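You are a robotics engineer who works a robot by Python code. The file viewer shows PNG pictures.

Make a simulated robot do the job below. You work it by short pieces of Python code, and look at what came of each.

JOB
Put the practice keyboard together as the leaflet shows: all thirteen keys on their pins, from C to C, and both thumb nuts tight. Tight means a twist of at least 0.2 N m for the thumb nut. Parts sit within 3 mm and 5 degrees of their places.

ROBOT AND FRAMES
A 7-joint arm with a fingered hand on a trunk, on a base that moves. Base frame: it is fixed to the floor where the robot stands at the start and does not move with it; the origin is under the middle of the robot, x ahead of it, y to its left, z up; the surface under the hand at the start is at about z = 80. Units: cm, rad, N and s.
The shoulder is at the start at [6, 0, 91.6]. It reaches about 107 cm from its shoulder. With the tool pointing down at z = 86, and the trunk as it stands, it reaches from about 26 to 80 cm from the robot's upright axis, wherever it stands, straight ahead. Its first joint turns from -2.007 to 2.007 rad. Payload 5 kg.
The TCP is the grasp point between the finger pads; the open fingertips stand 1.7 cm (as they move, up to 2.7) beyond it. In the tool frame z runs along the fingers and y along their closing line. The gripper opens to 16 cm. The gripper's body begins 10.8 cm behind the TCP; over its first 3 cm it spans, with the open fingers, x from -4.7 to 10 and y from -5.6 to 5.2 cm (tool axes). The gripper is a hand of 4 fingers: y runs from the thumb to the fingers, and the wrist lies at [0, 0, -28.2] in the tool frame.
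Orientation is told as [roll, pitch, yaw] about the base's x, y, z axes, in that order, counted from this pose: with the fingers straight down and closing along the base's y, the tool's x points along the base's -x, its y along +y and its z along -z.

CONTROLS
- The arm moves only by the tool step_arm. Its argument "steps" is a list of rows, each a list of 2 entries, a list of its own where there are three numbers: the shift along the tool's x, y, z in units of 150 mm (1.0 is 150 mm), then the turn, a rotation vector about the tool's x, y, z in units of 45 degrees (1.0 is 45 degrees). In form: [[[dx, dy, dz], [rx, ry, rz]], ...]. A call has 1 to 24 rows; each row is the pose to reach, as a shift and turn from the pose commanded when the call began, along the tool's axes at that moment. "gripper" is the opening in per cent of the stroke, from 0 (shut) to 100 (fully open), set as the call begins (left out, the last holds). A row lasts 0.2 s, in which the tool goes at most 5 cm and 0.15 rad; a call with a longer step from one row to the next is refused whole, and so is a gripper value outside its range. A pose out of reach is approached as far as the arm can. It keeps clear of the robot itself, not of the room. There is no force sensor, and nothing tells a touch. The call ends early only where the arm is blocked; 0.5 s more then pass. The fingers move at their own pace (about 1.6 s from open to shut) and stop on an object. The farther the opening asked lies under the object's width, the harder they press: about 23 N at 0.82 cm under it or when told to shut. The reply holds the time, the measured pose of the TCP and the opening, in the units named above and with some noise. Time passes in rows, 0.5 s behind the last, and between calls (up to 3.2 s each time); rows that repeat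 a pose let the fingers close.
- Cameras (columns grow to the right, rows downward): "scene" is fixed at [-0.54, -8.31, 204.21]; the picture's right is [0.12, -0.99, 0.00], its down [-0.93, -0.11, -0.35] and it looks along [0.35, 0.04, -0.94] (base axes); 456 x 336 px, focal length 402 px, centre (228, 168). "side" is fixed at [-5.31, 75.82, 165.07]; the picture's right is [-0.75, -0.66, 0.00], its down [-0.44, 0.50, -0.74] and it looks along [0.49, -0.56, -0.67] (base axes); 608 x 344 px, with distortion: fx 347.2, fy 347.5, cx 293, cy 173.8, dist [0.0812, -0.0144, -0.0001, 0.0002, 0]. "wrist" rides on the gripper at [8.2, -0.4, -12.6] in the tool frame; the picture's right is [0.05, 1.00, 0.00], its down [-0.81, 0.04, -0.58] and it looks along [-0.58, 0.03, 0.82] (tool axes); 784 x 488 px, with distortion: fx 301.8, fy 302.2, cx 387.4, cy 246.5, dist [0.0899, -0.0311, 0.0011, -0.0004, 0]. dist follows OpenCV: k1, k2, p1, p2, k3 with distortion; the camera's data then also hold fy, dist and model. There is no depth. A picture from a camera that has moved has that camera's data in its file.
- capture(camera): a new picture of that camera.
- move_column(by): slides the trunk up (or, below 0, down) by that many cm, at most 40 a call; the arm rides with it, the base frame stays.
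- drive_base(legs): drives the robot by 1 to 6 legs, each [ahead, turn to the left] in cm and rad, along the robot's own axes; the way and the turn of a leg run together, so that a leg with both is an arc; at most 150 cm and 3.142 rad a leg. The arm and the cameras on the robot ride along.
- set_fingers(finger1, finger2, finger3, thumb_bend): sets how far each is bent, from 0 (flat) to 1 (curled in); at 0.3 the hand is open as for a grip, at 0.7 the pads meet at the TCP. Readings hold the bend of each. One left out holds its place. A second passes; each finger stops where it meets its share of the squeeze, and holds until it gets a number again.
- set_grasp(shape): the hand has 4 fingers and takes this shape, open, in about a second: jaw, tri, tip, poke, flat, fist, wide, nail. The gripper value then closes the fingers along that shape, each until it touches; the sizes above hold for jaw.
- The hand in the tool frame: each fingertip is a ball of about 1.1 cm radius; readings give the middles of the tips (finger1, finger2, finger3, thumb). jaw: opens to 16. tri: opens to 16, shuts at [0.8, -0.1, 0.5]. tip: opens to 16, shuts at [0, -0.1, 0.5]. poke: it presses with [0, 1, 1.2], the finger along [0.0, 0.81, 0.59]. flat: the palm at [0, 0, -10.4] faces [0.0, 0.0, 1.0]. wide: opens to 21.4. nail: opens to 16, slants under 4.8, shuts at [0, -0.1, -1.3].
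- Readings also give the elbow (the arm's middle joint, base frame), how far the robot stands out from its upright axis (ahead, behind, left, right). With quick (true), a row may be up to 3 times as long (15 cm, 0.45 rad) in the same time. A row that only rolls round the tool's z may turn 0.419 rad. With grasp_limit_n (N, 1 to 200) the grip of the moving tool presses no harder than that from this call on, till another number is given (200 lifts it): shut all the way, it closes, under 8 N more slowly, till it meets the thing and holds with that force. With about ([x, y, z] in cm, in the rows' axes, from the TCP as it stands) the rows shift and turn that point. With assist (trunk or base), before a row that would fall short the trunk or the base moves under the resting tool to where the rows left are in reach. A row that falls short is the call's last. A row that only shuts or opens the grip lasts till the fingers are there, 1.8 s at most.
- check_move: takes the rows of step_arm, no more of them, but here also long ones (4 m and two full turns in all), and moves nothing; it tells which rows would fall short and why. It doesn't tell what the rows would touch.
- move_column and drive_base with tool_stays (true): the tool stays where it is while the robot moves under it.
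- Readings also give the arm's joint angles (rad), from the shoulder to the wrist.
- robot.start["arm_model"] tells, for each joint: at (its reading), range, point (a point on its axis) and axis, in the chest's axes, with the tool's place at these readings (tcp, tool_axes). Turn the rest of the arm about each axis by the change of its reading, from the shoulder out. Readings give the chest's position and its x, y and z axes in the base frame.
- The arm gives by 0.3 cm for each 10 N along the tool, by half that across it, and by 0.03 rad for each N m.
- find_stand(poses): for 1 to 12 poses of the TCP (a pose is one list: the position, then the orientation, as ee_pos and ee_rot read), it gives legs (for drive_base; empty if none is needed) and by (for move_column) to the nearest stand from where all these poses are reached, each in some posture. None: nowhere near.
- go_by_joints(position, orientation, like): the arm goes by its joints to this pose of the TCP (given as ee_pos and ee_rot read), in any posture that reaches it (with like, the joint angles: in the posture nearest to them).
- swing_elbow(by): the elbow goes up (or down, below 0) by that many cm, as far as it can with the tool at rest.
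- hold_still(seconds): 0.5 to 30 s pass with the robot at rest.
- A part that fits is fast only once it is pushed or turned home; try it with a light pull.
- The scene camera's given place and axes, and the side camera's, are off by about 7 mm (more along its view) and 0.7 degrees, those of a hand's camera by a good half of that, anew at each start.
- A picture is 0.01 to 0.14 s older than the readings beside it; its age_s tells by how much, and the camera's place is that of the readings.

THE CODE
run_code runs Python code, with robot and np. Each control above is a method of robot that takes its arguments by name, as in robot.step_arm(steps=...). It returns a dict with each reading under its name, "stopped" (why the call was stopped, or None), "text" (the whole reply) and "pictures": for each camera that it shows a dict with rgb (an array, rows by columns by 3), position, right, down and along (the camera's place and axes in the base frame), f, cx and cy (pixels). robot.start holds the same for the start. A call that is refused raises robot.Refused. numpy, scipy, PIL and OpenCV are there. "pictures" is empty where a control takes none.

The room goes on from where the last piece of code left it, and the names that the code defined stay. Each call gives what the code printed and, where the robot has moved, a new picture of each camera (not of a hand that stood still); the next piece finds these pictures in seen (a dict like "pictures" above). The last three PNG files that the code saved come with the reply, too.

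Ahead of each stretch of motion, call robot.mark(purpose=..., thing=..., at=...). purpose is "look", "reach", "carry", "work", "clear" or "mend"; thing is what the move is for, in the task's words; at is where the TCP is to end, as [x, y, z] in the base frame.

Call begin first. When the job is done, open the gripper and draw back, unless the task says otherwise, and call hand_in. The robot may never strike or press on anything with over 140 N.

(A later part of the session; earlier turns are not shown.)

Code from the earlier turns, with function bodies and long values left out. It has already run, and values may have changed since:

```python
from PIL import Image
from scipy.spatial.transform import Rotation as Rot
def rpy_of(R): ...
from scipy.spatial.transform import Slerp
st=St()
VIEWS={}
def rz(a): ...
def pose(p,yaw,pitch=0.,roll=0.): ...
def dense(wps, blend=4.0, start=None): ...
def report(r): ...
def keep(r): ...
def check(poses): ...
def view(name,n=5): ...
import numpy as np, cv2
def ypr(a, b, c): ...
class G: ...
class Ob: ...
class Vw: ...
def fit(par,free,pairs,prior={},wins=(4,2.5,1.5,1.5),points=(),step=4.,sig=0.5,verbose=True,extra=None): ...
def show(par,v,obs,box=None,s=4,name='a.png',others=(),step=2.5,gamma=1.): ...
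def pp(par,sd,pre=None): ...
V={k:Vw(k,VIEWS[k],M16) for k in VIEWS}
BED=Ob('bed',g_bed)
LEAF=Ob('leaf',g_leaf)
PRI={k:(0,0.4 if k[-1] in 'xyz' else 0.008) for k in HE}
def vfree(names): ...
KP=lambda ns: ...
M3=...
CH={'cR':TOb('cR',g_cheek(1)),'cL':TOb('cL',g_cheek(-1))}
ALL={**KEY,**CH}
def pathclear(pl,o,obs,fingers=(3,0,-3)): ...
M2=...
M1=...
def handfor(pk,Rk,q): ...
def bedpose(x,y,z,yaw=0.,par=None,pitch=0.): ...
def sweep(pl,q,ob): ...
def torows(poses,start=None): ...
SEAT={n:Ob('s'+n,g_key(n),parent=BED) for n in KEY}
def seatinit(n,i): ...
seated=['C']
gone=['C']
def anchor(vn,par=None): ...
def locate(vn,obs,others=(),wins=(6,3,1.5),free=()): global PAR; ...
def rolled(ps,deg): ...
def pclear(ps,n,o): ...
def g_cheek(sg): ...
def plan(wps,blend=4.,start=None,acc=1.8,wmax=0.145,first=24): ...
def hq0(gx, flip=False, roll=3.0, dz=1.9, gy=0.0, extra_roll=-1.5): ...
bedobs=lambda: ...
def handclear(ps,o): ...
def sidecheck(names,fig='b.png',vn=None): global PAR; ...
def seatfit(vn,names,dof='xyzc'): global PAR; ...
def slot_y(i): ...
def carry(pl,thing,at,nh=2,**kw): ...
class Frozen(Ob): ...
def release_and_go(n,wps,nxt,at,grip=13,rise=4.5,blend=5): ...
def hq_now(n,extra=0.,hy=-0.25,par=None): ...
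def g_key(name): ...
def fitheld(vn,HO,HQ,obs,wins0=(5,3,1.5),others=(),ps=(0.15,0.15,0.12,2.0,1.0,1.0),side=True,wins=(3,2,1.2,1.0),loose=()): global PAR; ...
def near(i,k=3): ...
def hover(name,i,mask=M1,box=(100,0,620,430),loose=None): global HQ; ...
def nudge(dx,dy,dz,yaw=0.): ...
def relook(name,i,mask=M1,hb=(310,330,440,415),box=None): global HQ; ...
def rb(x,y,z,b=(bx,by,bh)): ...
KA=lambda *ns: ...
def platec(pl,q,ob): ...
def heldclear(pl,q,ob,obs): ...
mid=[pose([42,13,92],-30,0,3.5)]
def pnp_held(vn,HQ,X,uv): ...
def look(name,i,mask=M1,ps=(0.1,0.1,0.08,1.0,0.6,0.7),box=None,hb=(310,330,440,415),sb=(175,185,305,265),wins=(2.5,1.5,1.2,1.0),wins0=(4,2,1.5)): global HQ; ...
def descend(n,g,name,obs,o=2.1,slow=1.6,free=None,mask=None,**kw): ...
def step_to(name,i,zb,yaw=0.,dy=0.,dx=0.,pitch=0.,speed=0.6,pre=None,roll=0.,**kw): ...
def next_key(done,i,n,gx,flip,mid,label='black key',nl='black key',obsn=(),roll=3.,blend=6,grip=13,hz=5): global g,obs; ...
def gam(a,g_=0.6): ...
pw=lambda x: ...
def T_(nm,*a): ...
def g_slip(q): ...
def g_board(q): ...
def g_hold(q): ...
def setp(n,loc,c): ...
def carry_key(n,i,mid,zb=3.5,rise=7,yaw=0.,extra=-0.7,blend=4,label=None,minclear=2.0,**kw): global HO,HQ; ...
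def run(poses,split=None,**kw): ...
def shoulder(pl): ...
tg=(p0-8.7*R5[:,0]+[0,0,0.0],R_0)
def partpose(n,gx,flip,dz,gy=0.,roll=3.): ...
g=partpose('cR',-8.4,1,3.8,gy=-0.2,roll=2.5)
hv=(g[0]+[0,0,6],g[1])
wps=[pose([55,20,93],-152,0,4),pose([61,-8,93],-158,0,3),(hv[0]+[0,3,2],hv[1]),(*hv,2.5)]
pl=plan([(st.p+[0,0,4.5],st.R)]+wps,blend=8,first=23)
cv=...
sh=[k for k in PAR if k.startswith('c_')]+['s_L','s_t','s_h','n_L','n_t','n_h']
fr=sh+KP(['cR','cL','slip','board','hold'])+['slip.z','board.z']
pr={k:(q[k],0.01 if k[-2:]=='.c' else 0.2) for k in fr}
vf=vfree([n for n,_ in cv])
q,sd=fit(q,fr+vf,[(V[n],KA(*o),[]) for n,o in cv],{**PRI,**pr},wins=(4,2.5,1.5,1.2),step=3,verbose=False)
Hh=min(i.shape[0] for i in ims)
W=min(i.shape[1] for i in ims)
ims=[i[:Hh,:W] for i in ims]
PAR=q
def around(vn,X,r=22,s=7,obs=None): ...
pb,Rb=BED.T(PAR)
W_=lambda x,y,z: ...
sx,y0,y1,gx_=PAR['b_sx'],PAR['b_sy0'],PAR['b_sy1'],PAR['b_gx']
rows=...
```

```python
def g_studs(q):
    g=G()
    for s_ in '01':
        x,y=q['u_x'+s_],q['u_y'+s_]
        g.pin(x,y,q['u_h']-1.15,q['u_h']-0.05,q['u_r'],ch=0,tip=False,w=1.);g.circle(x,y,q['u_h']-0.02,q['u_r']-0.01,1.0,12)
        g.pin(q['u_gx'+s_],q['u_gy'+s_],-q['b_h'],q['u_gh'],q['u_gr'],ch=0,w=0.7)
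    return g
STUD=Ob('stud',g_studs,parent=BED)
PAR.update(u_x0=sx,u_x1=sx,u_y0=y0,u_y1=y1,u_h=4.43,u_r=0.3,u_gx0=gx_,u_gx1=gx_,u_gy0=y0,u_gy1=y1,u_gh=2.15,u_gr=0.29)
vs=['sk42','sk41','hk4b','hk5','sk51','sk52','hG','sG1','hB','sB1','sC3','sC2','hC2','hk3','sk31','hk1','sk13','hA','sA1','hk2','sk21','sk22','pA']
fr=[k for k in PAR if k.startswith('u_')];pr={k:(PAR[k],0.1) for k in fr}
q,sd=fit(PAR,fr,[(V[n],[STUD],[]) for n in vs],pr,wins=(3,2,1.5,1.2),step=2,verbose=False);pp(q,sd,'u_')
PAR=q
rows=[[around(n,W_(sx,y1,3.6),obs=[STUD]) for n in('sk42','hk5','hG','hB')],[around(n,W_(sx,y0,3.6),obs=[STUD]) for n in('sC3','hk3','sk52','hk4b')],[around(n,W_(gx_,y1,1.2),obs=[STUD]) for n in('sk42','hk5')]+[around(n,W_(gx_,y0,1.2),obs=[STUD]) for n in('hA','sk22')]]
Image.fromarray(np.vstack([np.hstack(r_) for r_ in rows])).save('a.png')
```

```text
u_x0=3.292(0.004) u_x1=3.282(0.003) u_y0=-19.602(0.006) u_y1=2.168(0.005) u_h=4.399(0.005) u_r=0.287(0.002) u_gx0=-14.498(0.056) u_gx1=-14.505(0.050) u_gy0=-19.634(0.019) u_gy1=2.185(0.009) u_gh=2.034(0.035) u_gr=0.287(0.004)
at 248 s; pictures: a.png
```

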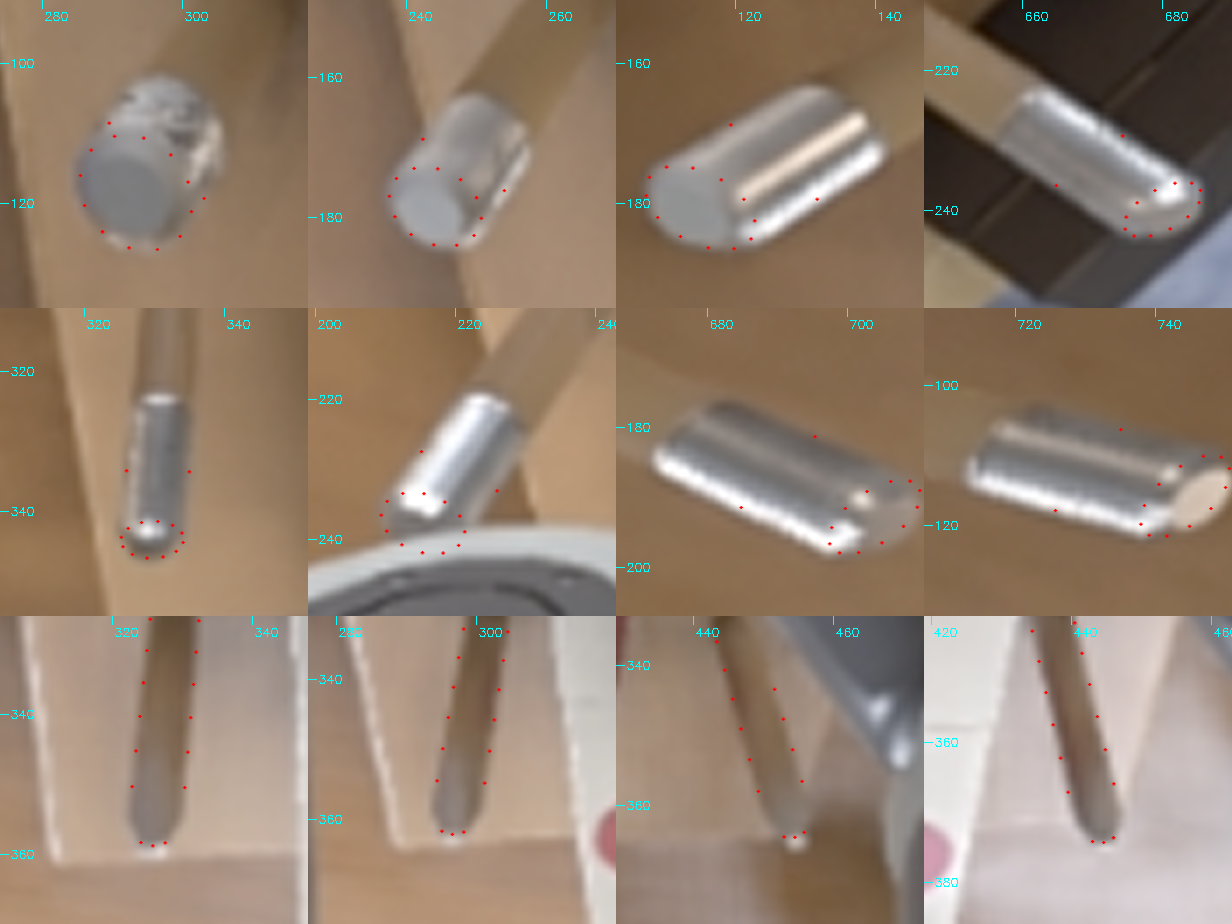

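```python
import inspect
Image.fromarray(V['pcR'].img.astype(np.uint8)).save('a.png')
p=robot.capture(camera='side');Image.fromarray(p['pictures']['side']['rgb']).resize((1216,688),Image.LANCZOS).save('b.png')
p=robot.capture(camera='scene');Image.fromarray(p['pictures']['scene']['rgb']).resize((912,672),Image.LANCZOS).save('c.png')
print({k:round(v,3) for k,v in PAR.items() if k.startswith(('c_','u_','b_','cR','cL','s_','n_','r_'))})
pk,Rk=ALL['cR'].T(PAR);print(Rk.T@(st.p-pk))
for gx in(-8.6,-9.5,-10.5):
  for dz in (3.0,3.4,3.8):
    g=partpose('cR',gx,1,dz,gy=-0.2,roll=2.5);print(gx,dz,pclear(g,'cR',3.7))
```

```text
{'b_h': 1.336, 'b_t': 1.6, 'b_x0': -19.731, 'b_x1': 13.649, 'b_y0': -21.506, 'b_y1': 4.071, 'b_rw': 0.316, 'b_ry0': -18.101, 'b_ry1': 0.681, 'b_fx0': 10.384, 'b_fx1': 12.874, 'b_fz': -0.104, 'b_mx0': -16.807, 'b_mx1': -11.007, 'b_p': 1.371, 'b_ph': 2.2, 'b_ph2': 2.15, 'b_r': 0.138, 'b_r2': 0.178, 'b_d': 11.633, 'b_sx': 3.293, 'b_sy0': -19.601, 'b_sy1': 2.186, 'b_sh': 4.43, 'b_sr': 0.292, 'b_gx': -14.509, 'b_gh': 2.228, 'b_gr': 0.3, 'cR.x': 69.601, 'cR.y': -43.903, 'cR.c': 0.259, 'c_yi': 1.369, 'c_yo': 1.361, 'c_gd': 0.792, 'c_H': 3.821, 'c_H2': 5.812, 'c_x0': -22.587, 'c_x1': 1.566, 'c_a0': -21.942, 'c_a1': -21.018, 'c_b0': -7.769, 'c_b1': -2.235, 'c_n0': -5.653, 'c_n1': -4.714, 'c_nz': 3.453, 'c_r': 0.364, 'c_px': -17.764, 'cL.x': 82.54, 'cL.y': -44.836, 'cL.c': -1.292, 'r_d': 21.85, 'r_e': 1.388, 'r_w': 1.963, 'r_t': 1.036, 'r_r': 0.38, 'c_H3': 3.308, 's_L': 20.313, 's_t': 0.698, 's_h': 2.527, 'n_L': 20.364, 'n_t': 0.717, 'n_h': 4.734, 'u_x0': 3.292, 'u_x1': 3.282, 'u_y0': -19.602, 'u_y1': 2.168, 'u_h': 4.399, 'u_r': 0.287, 'u_gx0': -14.498, 'u_gx1': -14.505, 'u_gy0': -19.634, 'u_gy1': 2.185, 'u_gh': 2.034, 'u_gr': 0.287}
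[-8.4509517  -0.26533092  9.63733633]
-8.6 3.0 {'slip': (0.27, '1'), 'hold': (0.23, '1')}
-8.6 3.4 {'slip': (0.5, '1'), 'hold': (0.62, '1')}
-8.6 3.8 {'slip': (0.74, '1')}
-9.5 3.0 {'slip': (0.28, '1'), 'hold': (0.23, '1')}
-9.5 3.4 {'slip': (0.5, '1'), 'hold': (0.62, '1')}
-9.5 3.8 {'slip': (0.74, '1')}
-10.5 3.0 {'slip': (0.28, '1'), 'hold': (0.23, '1')}
-10.5 3.4 {'slip': (0.5, '1'), 'hold': (0.62, '1')}
-10.5 3.8 {'slip': (0.74, '1')}
at 248 s; pictures: a.png, b.png, c.png
```

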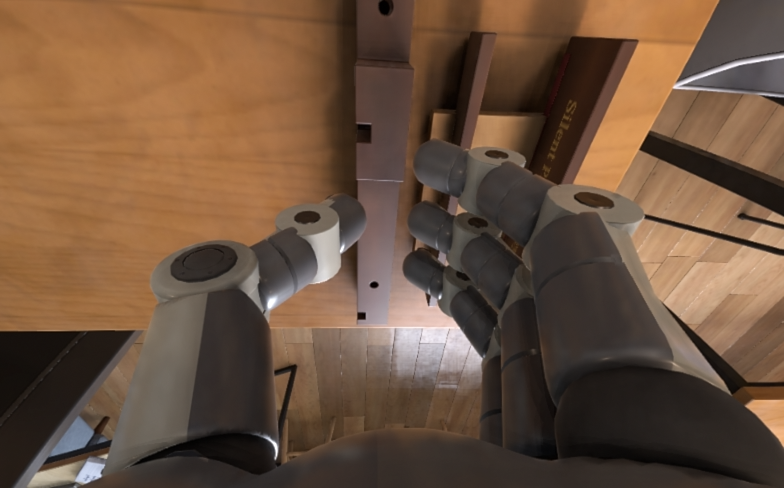

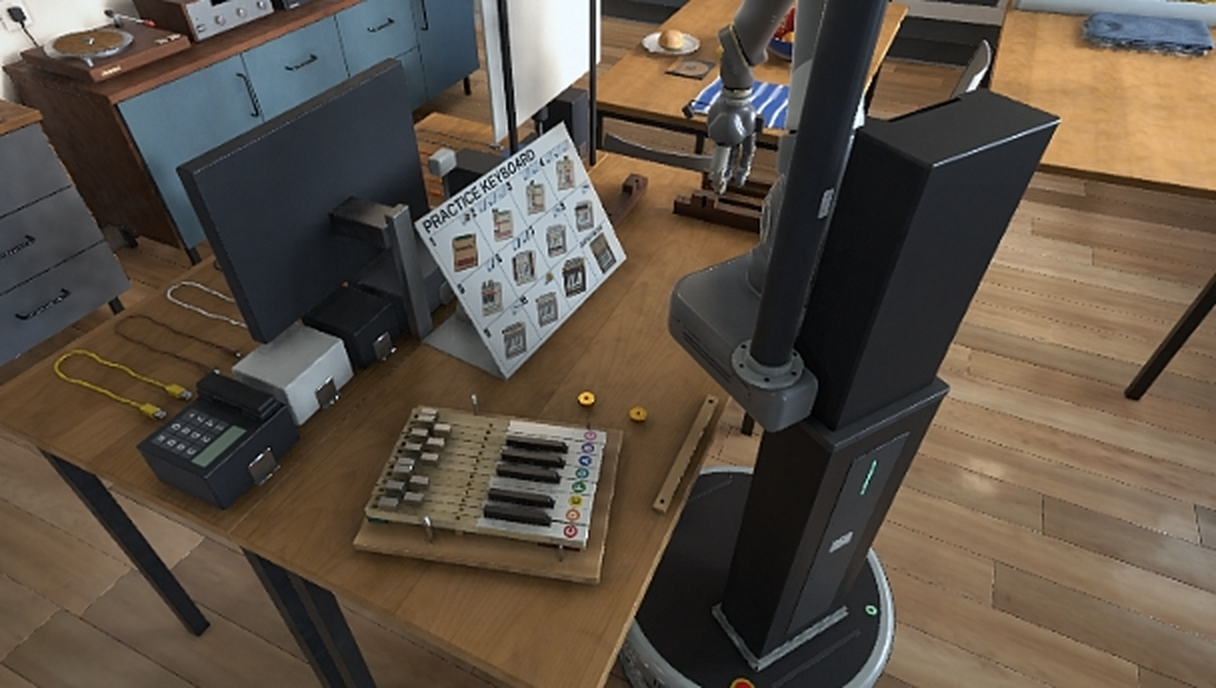

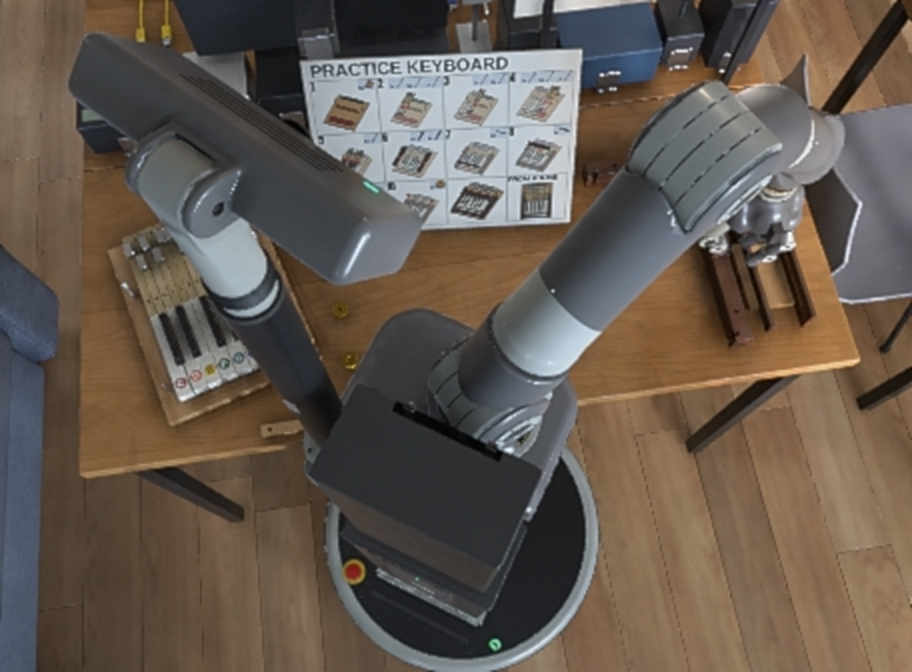

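```python
g=partpose('cR',-8.7,1,3.8,gy=-0.1,roll=2.5)
robot.mark(purpose='reach',thing='right cheek',at=list(map(float,g[0])))
print(pathclear([(g[0]+[0,0,3],g[1]),g],3.7,KA('cR','slip','board','hold')))
pl=[(st.p+[0,0,-0.4],st.R)]
descend('cR',g,'gcR',KA('cR','slip','board','hold'),o=3.7,mask=M3,gripper=24,slow=1.2)
print(st.last['text'][:700])
show(PAR,V['gcR'],KA('cR','slip','board','hold'),(250,0,620,400),2.4,'a.png',step=5)
```

```text
{'cR': (0.36, 'T'), 'slip': (0.82, '1')}
clear {'slip': (0.82, '1')}
5 rows; check: every row is in reach
fingertips at the last pose, as now bent (base frame): [[64.7, -47.4, 83.2], [61.8, -48.3, 83.2], [58.9, -49.1, 83.2], [60.7, -44.0, 83.2]]
t 249.2 pos [61.28, -46.38, 83.77] rpy [ 2.6900e+00  6.0000e-02 -1.6507e+02] open 3.88 stop None | err [ 0.06 -0.15  0.09] [-0.17 -0.1   0.09] q [0.562, 0.56, 0.119, 1.986, -0.326, 0.651, 0.475]
  gcR/cR n=203 med 0.25 in0.5 0.72;  gcR/slip n=98 med 0.38 in0.5 0.58;  gcR/board n=82 med 0.19 in0.5 0.80;  gcR/hold n=30 med 0.35 in0.5 0.77;
moved {'cR.x': -0.0, 'cR.y': 0.01, 'cR.c': 0.01}
gcR~x=-0.012(0.008) gcR~y=0.107(0.008) gcR~z=-0.033(0.011) gcR~a=0.034(0.072) gcR~b=0.029(0.038) gcR~c=0.044(0.038)
anchor shift [ 0.083 -0.004  0.018] rot [-0.11 -0.11  0.02]
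TCP in part frame [-8.62 -0.13  3.72] rpy [ 2.6400e+00  8.0000e-02 -1.6513e+02]
time: 249.2
ee_pos: [61.28, -46.38, 83.77]
ee_rot: [0.047, 0.001, -2.881]
opening: 3.88
shape: jaw
bend: [0.61, 0.61, 0.61, 0.6]
fingertips: [[3.06, 2.96, 0.58], [0.0, 2.98, 0.54], [-3.05, 3.02, 0.63], [-0.01, -3.24, 0.39]]
joint angles: [0.562, 0.56, 0.119, 1.986, -0.326, 0.651, 0.475]
elbow: [41.66, -28.12, 142.22]
joints allow a turn about the tool's z of: [4.363, -4.014]
trunk travel left (down, up): [-72.3, 26.7]
robot x, y, heading: [20.91, -7.42, -0.344]
stands out: [59.6, 30.2, 34.5, 34.5]
chest position: [21.0, -7.61, 111.41]
chest axes: [[0.9423, -0.3348, 0.0], [0.3348, 0.9423, 0.0], [0.0, 0.0, 1.0]]
at 249 s; pictures: scene, wrist, side, a.png
```

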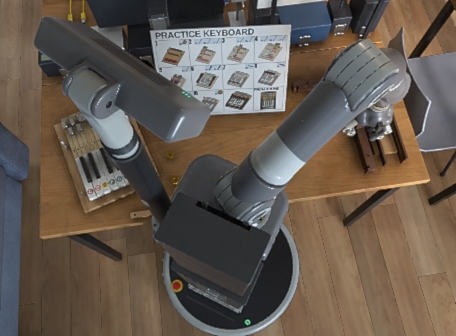

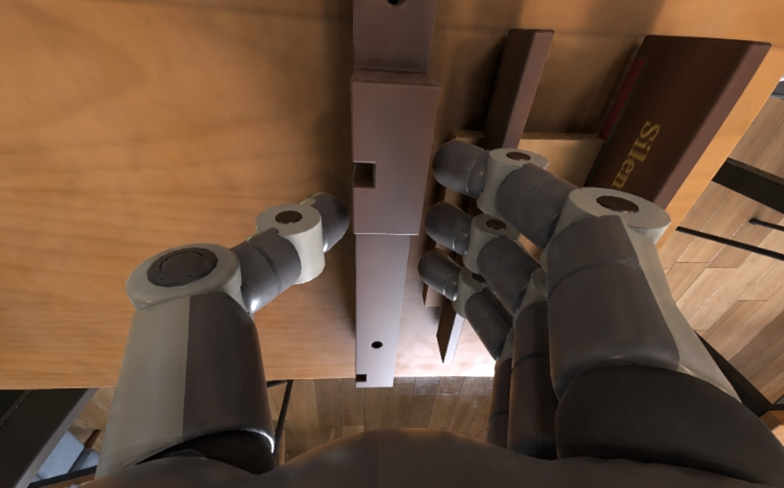

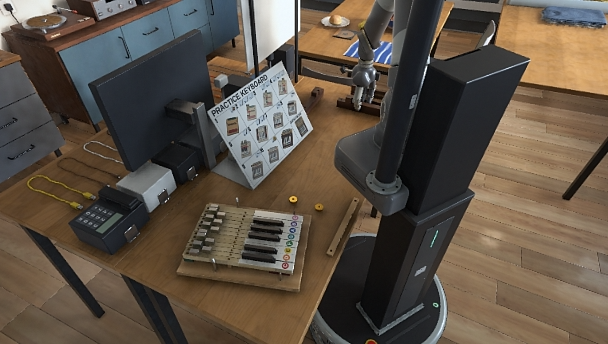

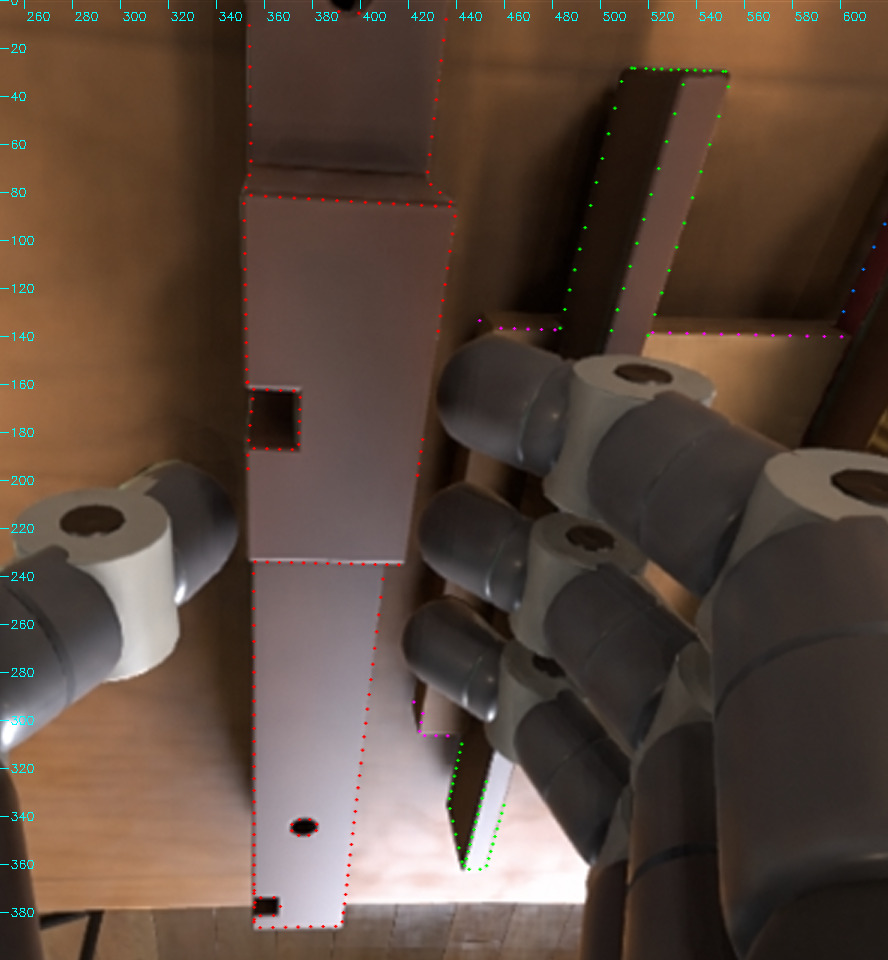

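```python
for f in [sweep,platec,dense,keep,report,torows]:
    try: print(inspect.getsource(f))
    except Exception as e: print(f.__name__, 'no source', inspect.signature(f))
print(type(LEAF),getattr(LEAF,'name',None))
try: print(LEAF.T(PAR),LEAF.geo(PAR)[1])
except Exception as e: print(LEAF)
HO=Ob('H',CH['cR'].gf,held=True)
HQ=hq_now('cR',hy=-0.12)
```

```text
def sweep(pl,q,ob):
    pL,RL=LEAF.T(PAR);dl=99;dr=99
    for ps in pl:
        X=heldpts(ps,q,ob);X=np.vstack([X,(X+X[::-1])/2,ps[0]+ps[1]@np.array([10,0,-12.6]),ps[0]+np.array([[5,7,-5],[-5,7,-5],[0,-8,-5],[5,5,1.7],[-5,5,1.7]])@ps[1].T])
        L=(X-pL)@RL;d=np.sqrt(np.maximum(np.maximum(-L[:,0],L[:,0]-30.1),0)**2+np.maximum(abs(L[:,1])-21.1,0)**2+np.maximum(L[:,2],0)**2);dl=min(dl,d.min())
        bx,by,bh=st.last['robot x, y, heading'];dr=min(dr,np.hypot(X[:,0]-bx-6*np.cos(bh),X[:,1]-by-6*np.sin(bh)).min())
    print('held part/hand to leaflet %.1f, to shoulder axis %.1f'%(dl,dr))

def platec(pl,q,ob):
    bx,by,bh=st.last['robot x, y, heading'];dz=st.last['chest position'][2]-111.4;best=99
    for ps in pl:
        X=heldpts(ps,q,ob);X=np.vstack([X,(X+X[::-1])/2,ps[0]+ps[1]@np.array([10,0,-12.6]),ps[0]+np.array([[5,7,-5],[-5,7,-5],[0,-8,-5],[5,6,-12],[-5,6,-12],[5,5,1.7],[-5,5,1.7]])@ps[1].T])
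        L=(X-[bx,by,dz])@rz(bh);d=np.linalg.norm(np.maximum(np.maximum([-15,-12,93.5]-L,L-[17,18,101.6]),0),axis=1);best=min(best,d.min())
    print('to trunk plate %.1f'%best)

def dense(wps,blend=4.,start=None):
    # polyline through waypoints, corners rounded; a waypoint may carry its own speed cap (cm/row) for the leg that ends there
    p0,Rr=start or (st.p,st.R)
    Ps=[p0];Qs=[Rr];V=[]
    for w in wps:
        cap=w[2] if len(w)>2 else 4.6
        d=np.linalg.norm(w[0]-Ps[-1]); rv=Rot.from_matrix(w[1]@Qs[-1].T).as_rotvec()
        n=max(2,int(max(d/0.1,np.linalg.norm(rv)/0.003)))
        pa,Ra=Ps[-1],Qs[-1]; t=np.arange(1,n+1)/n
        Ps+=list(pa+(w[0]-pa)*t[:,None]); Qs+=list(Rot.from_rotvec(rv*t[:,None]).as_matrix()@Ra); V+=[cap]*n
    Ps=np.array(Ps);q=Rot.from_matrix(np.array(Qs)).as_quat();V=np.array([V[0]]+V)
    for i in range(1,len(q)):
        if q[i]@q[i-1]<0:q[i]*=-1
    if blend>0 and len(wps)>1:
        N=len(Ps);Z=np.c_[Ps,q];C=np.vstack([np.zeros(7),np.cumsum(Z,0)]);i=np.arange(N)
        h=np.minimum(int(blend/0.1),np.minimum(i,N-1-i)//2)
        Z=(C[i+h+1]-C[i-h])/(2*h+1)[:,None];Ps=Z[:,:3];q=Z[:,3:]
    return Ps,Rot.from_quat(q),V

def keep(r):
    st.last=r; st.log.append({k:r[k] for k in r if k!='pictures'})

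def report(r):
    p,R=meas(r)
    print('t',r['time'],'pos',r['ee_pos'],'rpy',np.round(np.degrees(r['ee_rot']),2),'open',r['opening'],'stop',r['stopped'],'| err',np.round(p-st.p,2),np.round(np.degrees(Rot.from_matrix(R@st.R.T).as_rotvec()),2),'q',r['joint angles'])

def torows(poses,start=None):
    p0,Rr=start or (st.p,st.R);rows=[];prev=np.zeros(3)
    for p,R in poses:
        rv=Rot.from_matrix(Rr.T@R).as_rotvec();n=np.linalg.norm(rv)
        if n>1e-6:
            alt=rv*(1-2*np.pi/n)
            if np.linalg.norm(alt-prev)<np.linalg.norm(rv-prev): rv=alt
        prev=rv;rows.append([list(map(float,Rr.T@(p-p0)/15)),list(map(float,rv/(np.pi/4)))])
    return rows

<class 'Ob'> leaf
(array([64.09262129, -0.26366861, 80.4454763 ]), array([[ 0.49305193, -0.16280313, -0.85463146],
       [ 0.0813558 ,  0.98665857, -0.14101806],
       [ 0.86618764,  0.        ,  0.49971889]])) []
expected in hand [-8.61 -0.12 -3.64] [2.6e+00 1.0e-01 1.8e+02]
at 249 s; pictures: none, as the robot has not moved
```

```python
g=partpose('cR',-7.95,1,3.75,gy=-0.1,roll=2.5)
robot.mark(purpose='reach',thing='right cheek',at=list(map(float,g[0])))
run([g])
HQ=hq_now('cR',hy=-0.12)
run([(st.p,st.R)]*3,gripper=11)
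print(st.last['fingertips'],st.last['bend'])
view('cRg',4);V['cRg']=Vw('cRg',VIEWS['cRg'],M3)
Image.fromarray(V['cRg'].img.astype(np.uint8)).save('a.png')
```

```text
t 249.8 pos [61.9, -46.24, 83.75] rpy [ 2.6900e+00  6.0000e-02 -1.6507e+02] open 3.88 stop None | err [-0.04 -0.21  0.02] [-0.17 -0.1   0.07] q [0.548, 0.564, 0.117, 1.977, -0.33, 0.658, 0.483]
expected in hand [-7.95 -0.12 -3.66] [  2.5   0.  180. ]
t 251.9 pos [61.84, -46.02, 83.58] rpy [ 2.6900e+00  6.0000e-02 -1.6507e+02] open 2.6 stop None | err [-0.1   0.01 -0.15] [-0.17 -0.1   0.07] q [0.546, 0.562, 0.117, 1.979, -0.33, 0.656, 0.485]
[[3.02, 2.15, 0.47], [0.06, 2.07, 0.64], [-3.05, 2.21, 0.61], [-0.01, -2.4, 0.3]] [0.65, 0.65, 0.65, 0.63]
at 252 s; pictures: scene, wrist, side, a.png
```

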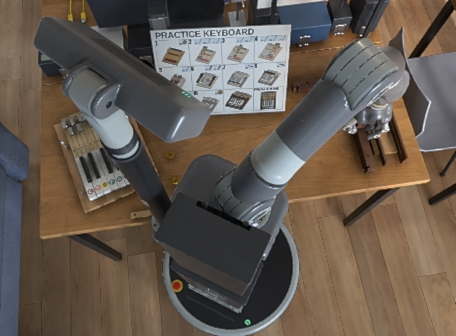

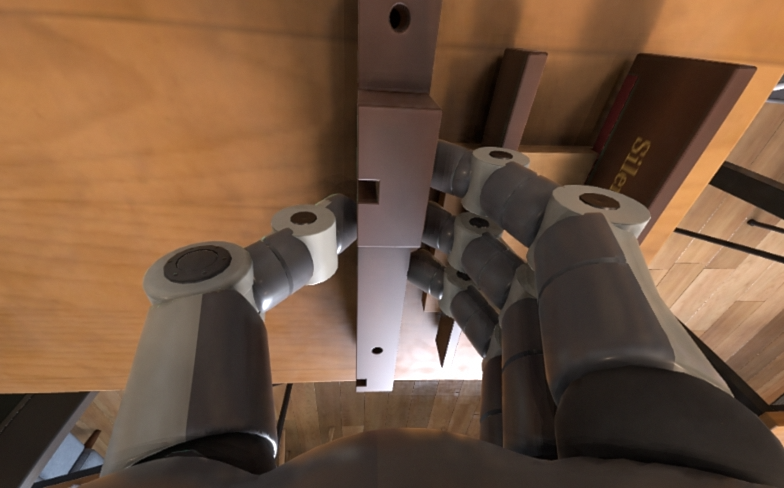

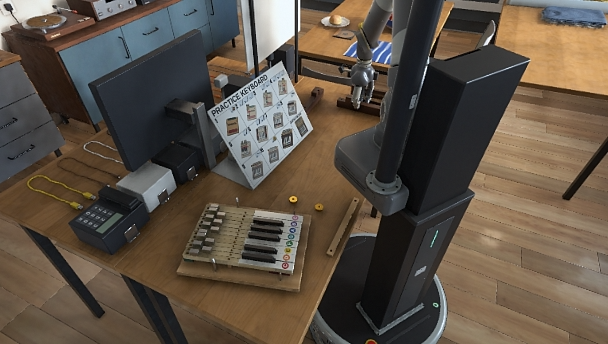

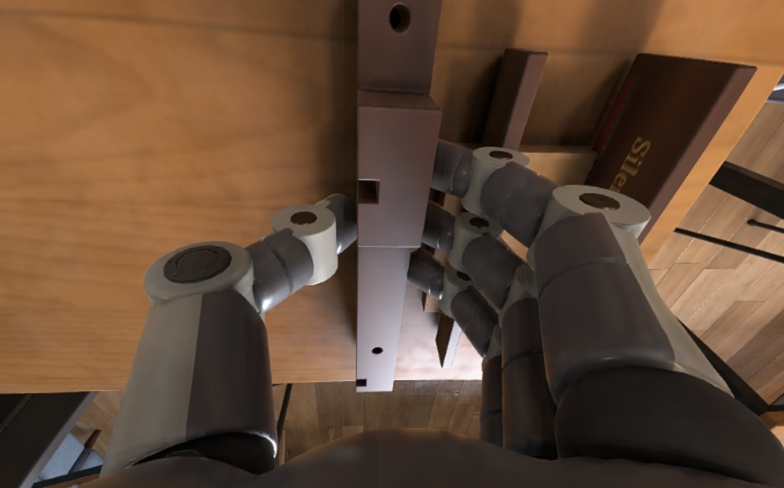

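```python
MC=np.maximum(M3,M2).copy()
V['cRg']=Vw('cRg',VIEWS['cRg'],MC)
HQ=fitheld('cRg',HO,HQ,KA('slip','board','hold'),side=False,ps=(0.2,0.2,0.15,2,1,1),wins=(5,3,1.5,1.2));anchor('cRg')
show(HQ,V['cRg'],[HO]+KA('slip','board','hold'),(280,0,560,410),2.3,'a.png',step=5)
def ctarget(s_,z,dx=0,dy=0,yaw=0,pitch=0,roll=0):
    ux,uy,gx_,gy_=[PAR[k+s_] for k in('u_x','u_y','u_gx','u_gy')]
    y0=np.degrees(np.arctan2(uy-gy_,ux-gx_))
    p,R=bedpose(ux+dx,uy+dy,z,y0+yaw,pitch=pitch);return handfor(p,R@ypr(np.radians(roll),0,0),HQ)
tg=ctarget('0',6.0,dy=-2.6);print(tg[0],np.degrees(rpy_of(tg[1])))
R_a=st.R
def mid(t): return Slerp([0,1],Rot.from_matrix([st.R,tg[1]]))(t).as_matrix()
wps=[(st.p+[0,0,7],st.R,2.5),(np.array([57,-22,107.5]),mid(0.3)),(np.array([54.5,6,108.5]),mid(0.8)),(tg[0]+[0.3,-1,6],tg[1]),(*tg,2.0)]
pl=plan(wps,blend=7);check(pl);shoulder(pl);sweep(pl,HQ,HO);platec(pl,HQ,HO);heldclear(pl,HQ,HO,KA('slip','board','hold','cL')+[SEAT[n] for n in seated]);print(pathclear(pl,2.7,KA('slip','board','hold')),plan.split)
```

```text
Traceback (most recent call last):
  File "code154", line 1, in <module>
    MC=np.maximum(M3,M2).copy()
       ~~~~~~~~~~^^^^^^^
ValueError: setting an array element with a sequence. The requested array has an inhomogeneous shape after 1 dimensions. The detected shape was (3,) + inhomogeneous part.
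at 252 s; pictures: none, as the robot has not moved
```

```python
print(M3,M2,M1,sep='\n')
```

```text
[[(95, 488), (142, 310), (136, 280), (165, 248), (240, 238), (262, 228), (266, 208), (310, 198), (330, 189), (352, 198), (362, 225), (337, 255), (336, 275), (290, 298), (266, 315), (280, 440), (280, 488)], [(480, 488), (482, 360), (440, 305), (405, 275), (408, 255), (420, 245), (411, 222), (420, 200), (440, 196), (419, 170), (425, 145), (445, 135), (480, 144), (520, 145), (540, 158), (540, 172), (570, 185), (625, 188), (660, 210), (652, 250), (730, 385), (784, 415), (784, 488)], [(265, 470), (330, 433), (390, 423), (450, 428), (515, 448), (515, 488), (265, 488)]]
[[(100, 488), (148, 310), (141, 280), (170, 248), (245, 238), (266, 228), (270, 208), (316, 198), (336, 190), (357, 198), (368, 225), (343, 255), (341, 278), (292, 298), (268, 315), (280, 440), (280, 488)], [(478, 488), (480, 360), (436, 305), (402, 275), (403, 255), (415, 245), (406, 222), (415, 200), (436, 196), (413, 170), (419, 145), (438, 135), (475, 144), (515, 143), (533, 158), (536, 172), (565, 183), (618, 186), (650, 210), (645, 250), (730, 385), (784, 415), (784, 488)], [(265, 470), (330, 433), (390, 423), (450, 428), (515, 448), (515, 488), (265, 488)]]
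[[(105, 488), (165, 305), (161, 275), (190, 246), (262, 236), (283, 226), (287, 206), (330, 196), (350, 190), (370, 198), (376, 212), (376, 232), (356, 252), (354, 275), (305, 297), (283, 315), (284, 440), (284, 488)], [(465, 488), (466, 360), (420, 300), (394, 282), (394, 250), (396, 240), (394, 222), (397, 200), (420, 194), (399, 178), (401, 145), (420, 133), (455, 142), (490, 142), (508, 155), (510, 168), (540, 180), (590, 183), (620, 205), (616, 245), (730, 385), (784, 415), (784, 488)], [(265, 470), (330, 433), (390, 423), (450, 428), (515, 448), (515, 488), (265, 488)]]
at 252 s; pictures: none, as the robot has not moved
```

```python
MC=[[(100,488),(148,310),(141,280),(170,248),(245,238),(266,228),(270,208),(316,198),(336,190),(361,190),(361,245),(343,255),(341,278),(292,298),(268,315),(280,440),(280,488)],
[(478,488),(480,360),(436,305),(403,285),(405,250),(419,245),(423,200),(430,190),(434,135),(475,144),(515,143),(533,158),(536,172),(565,183),(618,186),(650,210),(645,250),(730,385),(784,415),(784,488)],M2[2]]
V['cRg']=Vw('cRg',VIEWS['cRg'],MC)
HQ=fitheld('cRg',HO,HQ,KA('slip','board','hold'),side=False,ps=(0.2,0.2,0.15,2,1,1),wins=(5,3,1.5,1.2));anchor('cRg')
show(HQ,V['cRg'],[HO]+KA('slip','board','hold'),(280,0,560,410),2.3,'a.png',step=5)
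def ctarget(s_,z,dx=0,dy=0,yaw=0,pitch=0,roll=0):
    ux,uy,gx_,gy_=[PAR[k+s_] for k in('u_x','u_y','u_gx','u_gy')]
    y0=np.degrees(np.arctan2(uy-gy_,ux-gx_))
    p,R=bedpose(ux+dx,uy+dy,z,y0+yaw,pitch=pitch);return handfor(p,R@ypr(np.radians(roll),0,0),HQ)
tg=ctarget('0',6.0,dy=-2.6);print(tg[0],np.degrees(rpy_of(tg[1])))
def mid(t): return Slerp([0,1],Rot.from_matrix([st.R,tg[1]]))(t).as_matrix()
wps=[(st.p+[0,0,7],st.R,2.5),(np.array([57,-22,107.5]),mid(0.3)),(np.array([54.5,6,108.5]),mid(0.8)),(tg[0]+[0.3,-1,6],tg[1]),(*tg,2.0)]
pl=plan(wps,blend=7);check(pl);shoulder(pl);sweep(pl,HQ,HO);platec(pl,HQ,HO);heldclear(pl,HQ,HO,KA('slip','board','hold','cL')+[SEAT[n] for n in seated]);print(pathclear(pl,2.7,KA('slip','board','hold')),plan.split)
```

```text
H.x=-7.951(0.006) H.y=-0.205(0.008) H.z=-3.741(0.012) H.a=3.870(0.097) H.b=0.018(0.039) H.c=179.578(0.019) cRg~x=0.040(0.010) cRg~y=-0.071(0.009) cRg~z=0.111(0.021) cRg~a=-0.052(0.098) cRg~b=0.028(0.073) cRg~c=-0.037(0.048)
H:0.20 slip:0.40 board:0.40 hold:0.28
anchor shift [-0.008  0.008 -0.005] rot [-0.29 -0.1   0.04]
[51.02164461 24.51607617 92.72225472] [ 3.86966814e+00 -1.04079365e-02 -1.48048362e+02]
24 rows; check: every row is in reach
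fingertips at the last pose, as now bent (base frame): [[54.9, 24.2, 92.7], [52.3, 22.7, 92.6], [49.8, 21.1, 92.6], [50.0, 26.5, 92.7]]
shoulder-wrist 37.7..49.8
held part/hand to leaflet 7.9, to shoulder axis 15.0
to trunk plate 0.5
held part to others {'hold': (2.09, 0)}
{} [24]
at 252 s; pictures: scene, wrist, side, a.png
```

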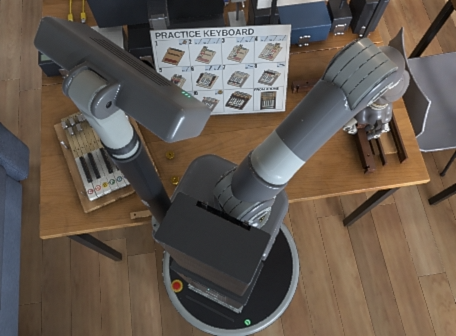

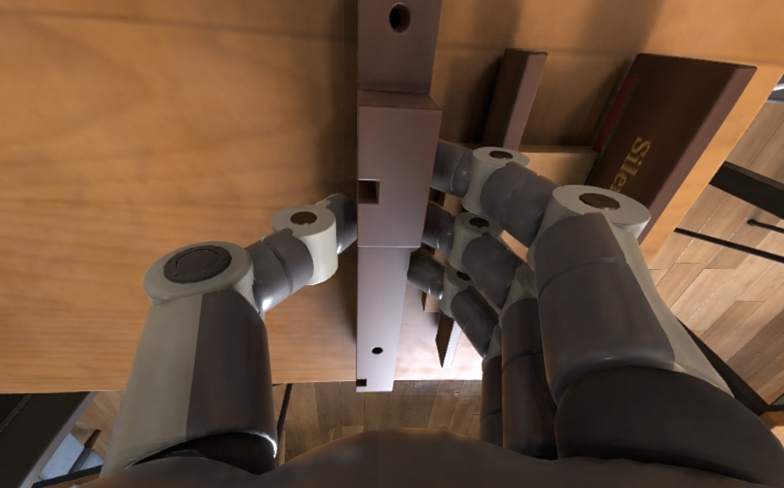

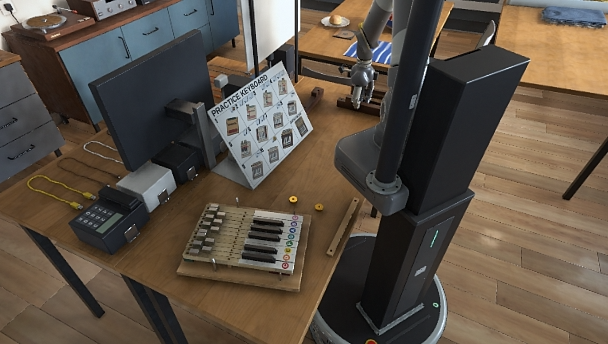

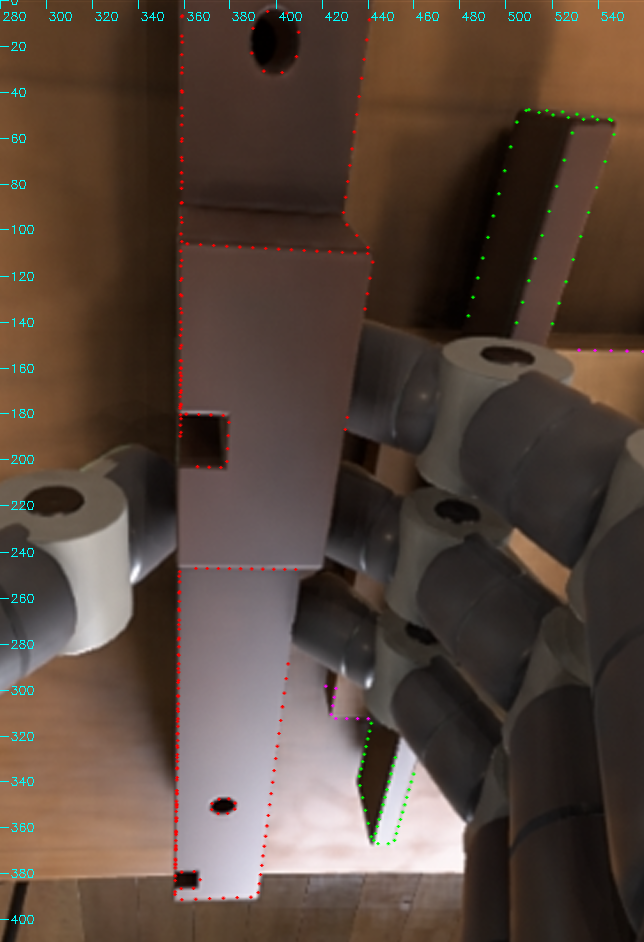

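```python
wps=[(st.p+[0,0,7],st.R,2.5),(np.array([59.5,-22,106]),mid(0.3)),(np.array([58,0,108.5]),mid(0.6)),(np.array([56.5,16,108]),mid(0.9)),(tg[0]+[0.3,-0.3,6],tg[1]),(*tg,2.0)]
pl=plan(wps,blend=6,first=24);r=check(pl);shoulder(pl);sweep(pl,HQ,HO);platec(pl,HQ,HO);heldclear(pl,HQ,HO,KA('slip','board','hold','cL')+[SEAT[n] for n in seated]);print(plan.split)
```

```text
27 rows; check: every row is in reach
fingertips at the last pose, as now bent (base frame): [[54.9, 24.2, 92.7], [52.3, 22.7, 92.6], [49.8, 21.1, 92.6], [50.0, 26.5, 92.7]]
shoulder-wrist 39.5..49.8
held part/hand to leaflet 7.6, to shoulder axis 17.9
to trunk plate 3.0
held part to others {'hold': (2.09, 0)}
[13, 14]
at 252 s; pictures: scene, wrist, side
```

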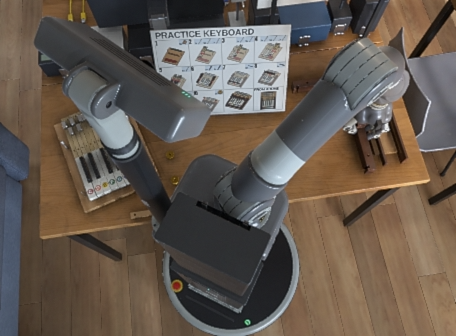

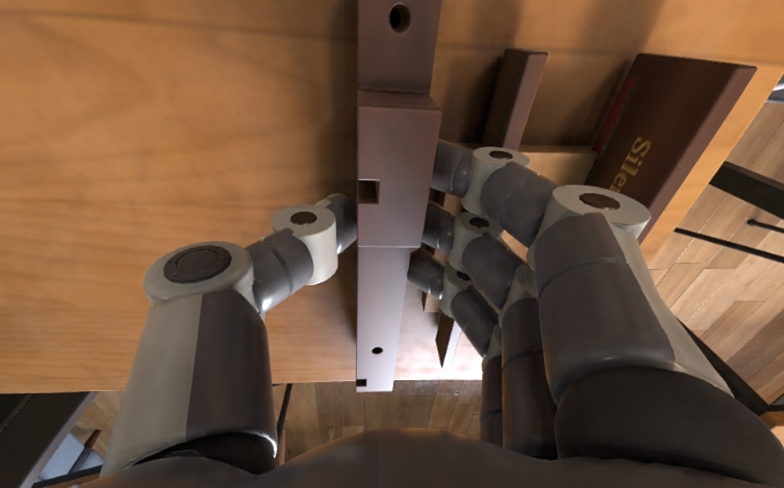

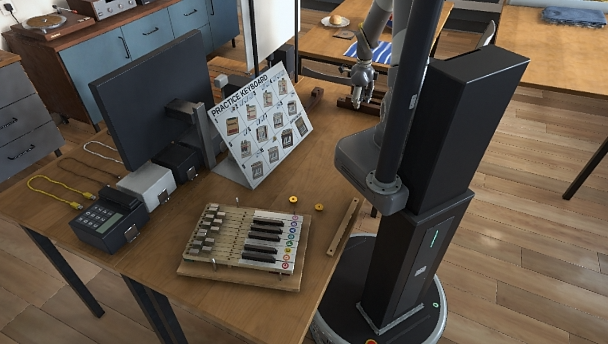

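```python
robot.mark(purpose='carry',thing='right cheek',at=list(map(float,tg[0])))
run(plan([(st.p+[0,0,5.5],st.R,2.2)]))
view('cRl',3);V['cRl']=Vw('cRl',VIEWS['cRl'],MC)
HQ=fitheld('cRl',HO,HQ,KA('slip','board','hold'),side=False,ps=(0.2,0.2,0.15,2,2,1),wins=(6,3,1.5,1.2));anchor('cRl')
show(HQ,V['cRl'],[HO]+KA('slip','board','hold'),(280,0,560,410),2.3,'a.png',step=5)
```

```text
t 253.2 pos [62.03, -45.95, 89.19] rpy [ 2.4600e+00 -1.1000e-01 -1.6513e+02] open 2.57 stop None | err [ 0.1   0.07 -0.03] [ 0.29  0.22 -0.03] q [0.557, 0.463, 0.129, 1.957, -0.337, 0.808, 0.412]
H.x=-7.994(0.006) H.y=-0.189(0.009) H.z=-3.638(0.012) H.a=3.421(0.108) H.b=-0.646(0.039) H.c=179.582(0.018) cRl~x=-0.090(0.017) cRl~y=-0.072(0.015) cRl~z=0.157(0.024) cRl~a=-0.021(0.107) cRl~b=0.000(0.082) cRl~c=-0.070(0.060)
H:0.27 slip:0.36 board:0.23 hold:0.11
anchor shift [0.03  0.001 0.148] rot [ 0.4   0.29 -0.06]
at 253 s; pictures: scene, wrist, side, a.png
```

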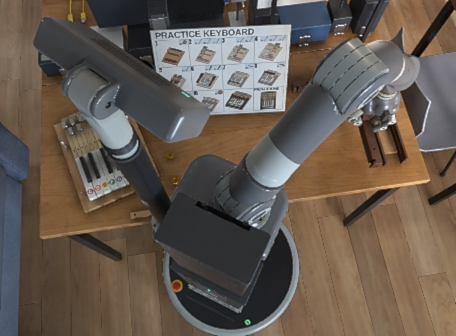

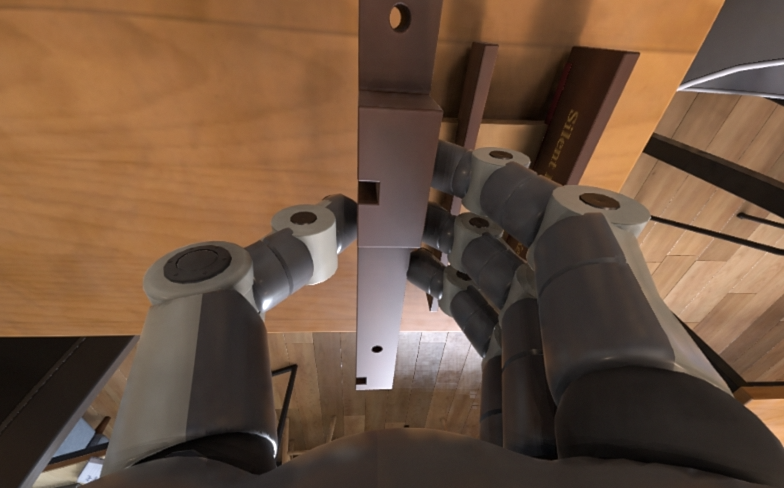

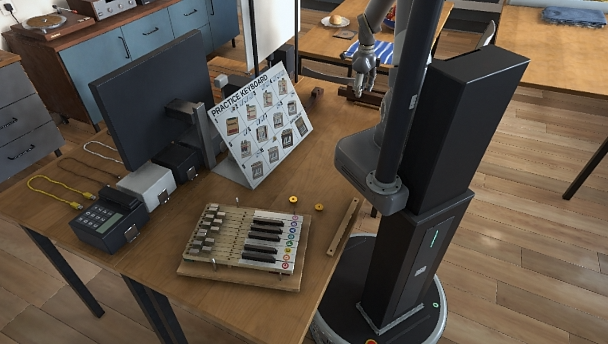

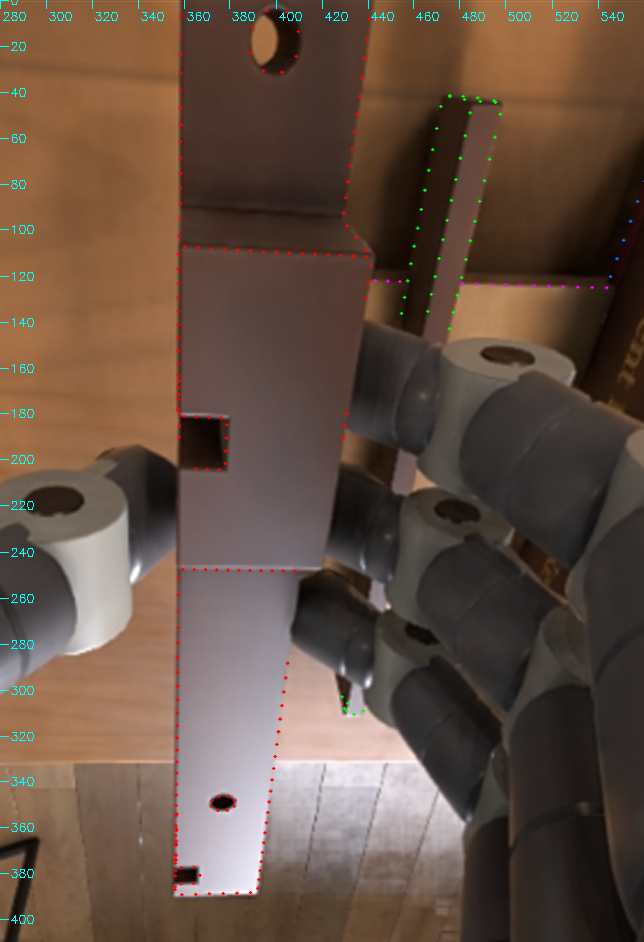

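```python
tg=ctarget('0',5.8,dy=-2.6)
wps=[(np.array([60.5,-22,106]),mid(0.3)),(np.array([59.5,0,108.5]),mid(0.6)),(np.array([57.5,16,108]),mid(0.9)),(tg[0]+[0.3,-0.3,6],tg[1]),(*tg,2.0)]
wps=[(st.p+[0,1,3],st.R)]+wps
pl=plan(wps,blend=6,first=24);r=check(pl);shoulder(pl);sweep(pl,HQ,HO);platec(pl,HQ,HO);heldclear(pl,HQ,HO,KA('slip','board','hold','cL')+[SEAT[n] for n in seated]);print(plan.split)
gone.add('cR') if isinstance(gone,set) else gone.append('cR')
if 'every row' in r['text']:
    run(pl,split=list(plan.split))
    view('hcR',5);V['hcR']=Vw('hcR',VIEWS['hcR'],MC)
    show(HQ,V['hcR'],[HO,STUD]+bedobs(),(100,0,560,410),2.3,'a.png',step=5)
```

```text
23 rows; check: every row is in reach
fingertips at the last pose, as now bent (base frame): [[54.8, 24.2, 91.8], [52.2, 22.7, 91.7], [49.7, 21.1, 91.8], [49.9, 26.5, 91.7]]
shoulder-wrist 40.7..50.2
held part/hand to leaflet 7.0, to shoulder axis 19.2
to trunk plate 3.4
held part to others {}
[23]
t 258.2 pos [51.18, 24.51, 92.05] rpy [   3.38   -0.97 -148.51] open 2.55 stop None | err [ 0.15  0.01 -0.46] [-0.13  0.28 -0.42] q [-0.492, 0.438, 0.955, 2.154, -0.806, 0.991, 2.211]
at 258 s; pictures: scene, wrist, side, a.png
```

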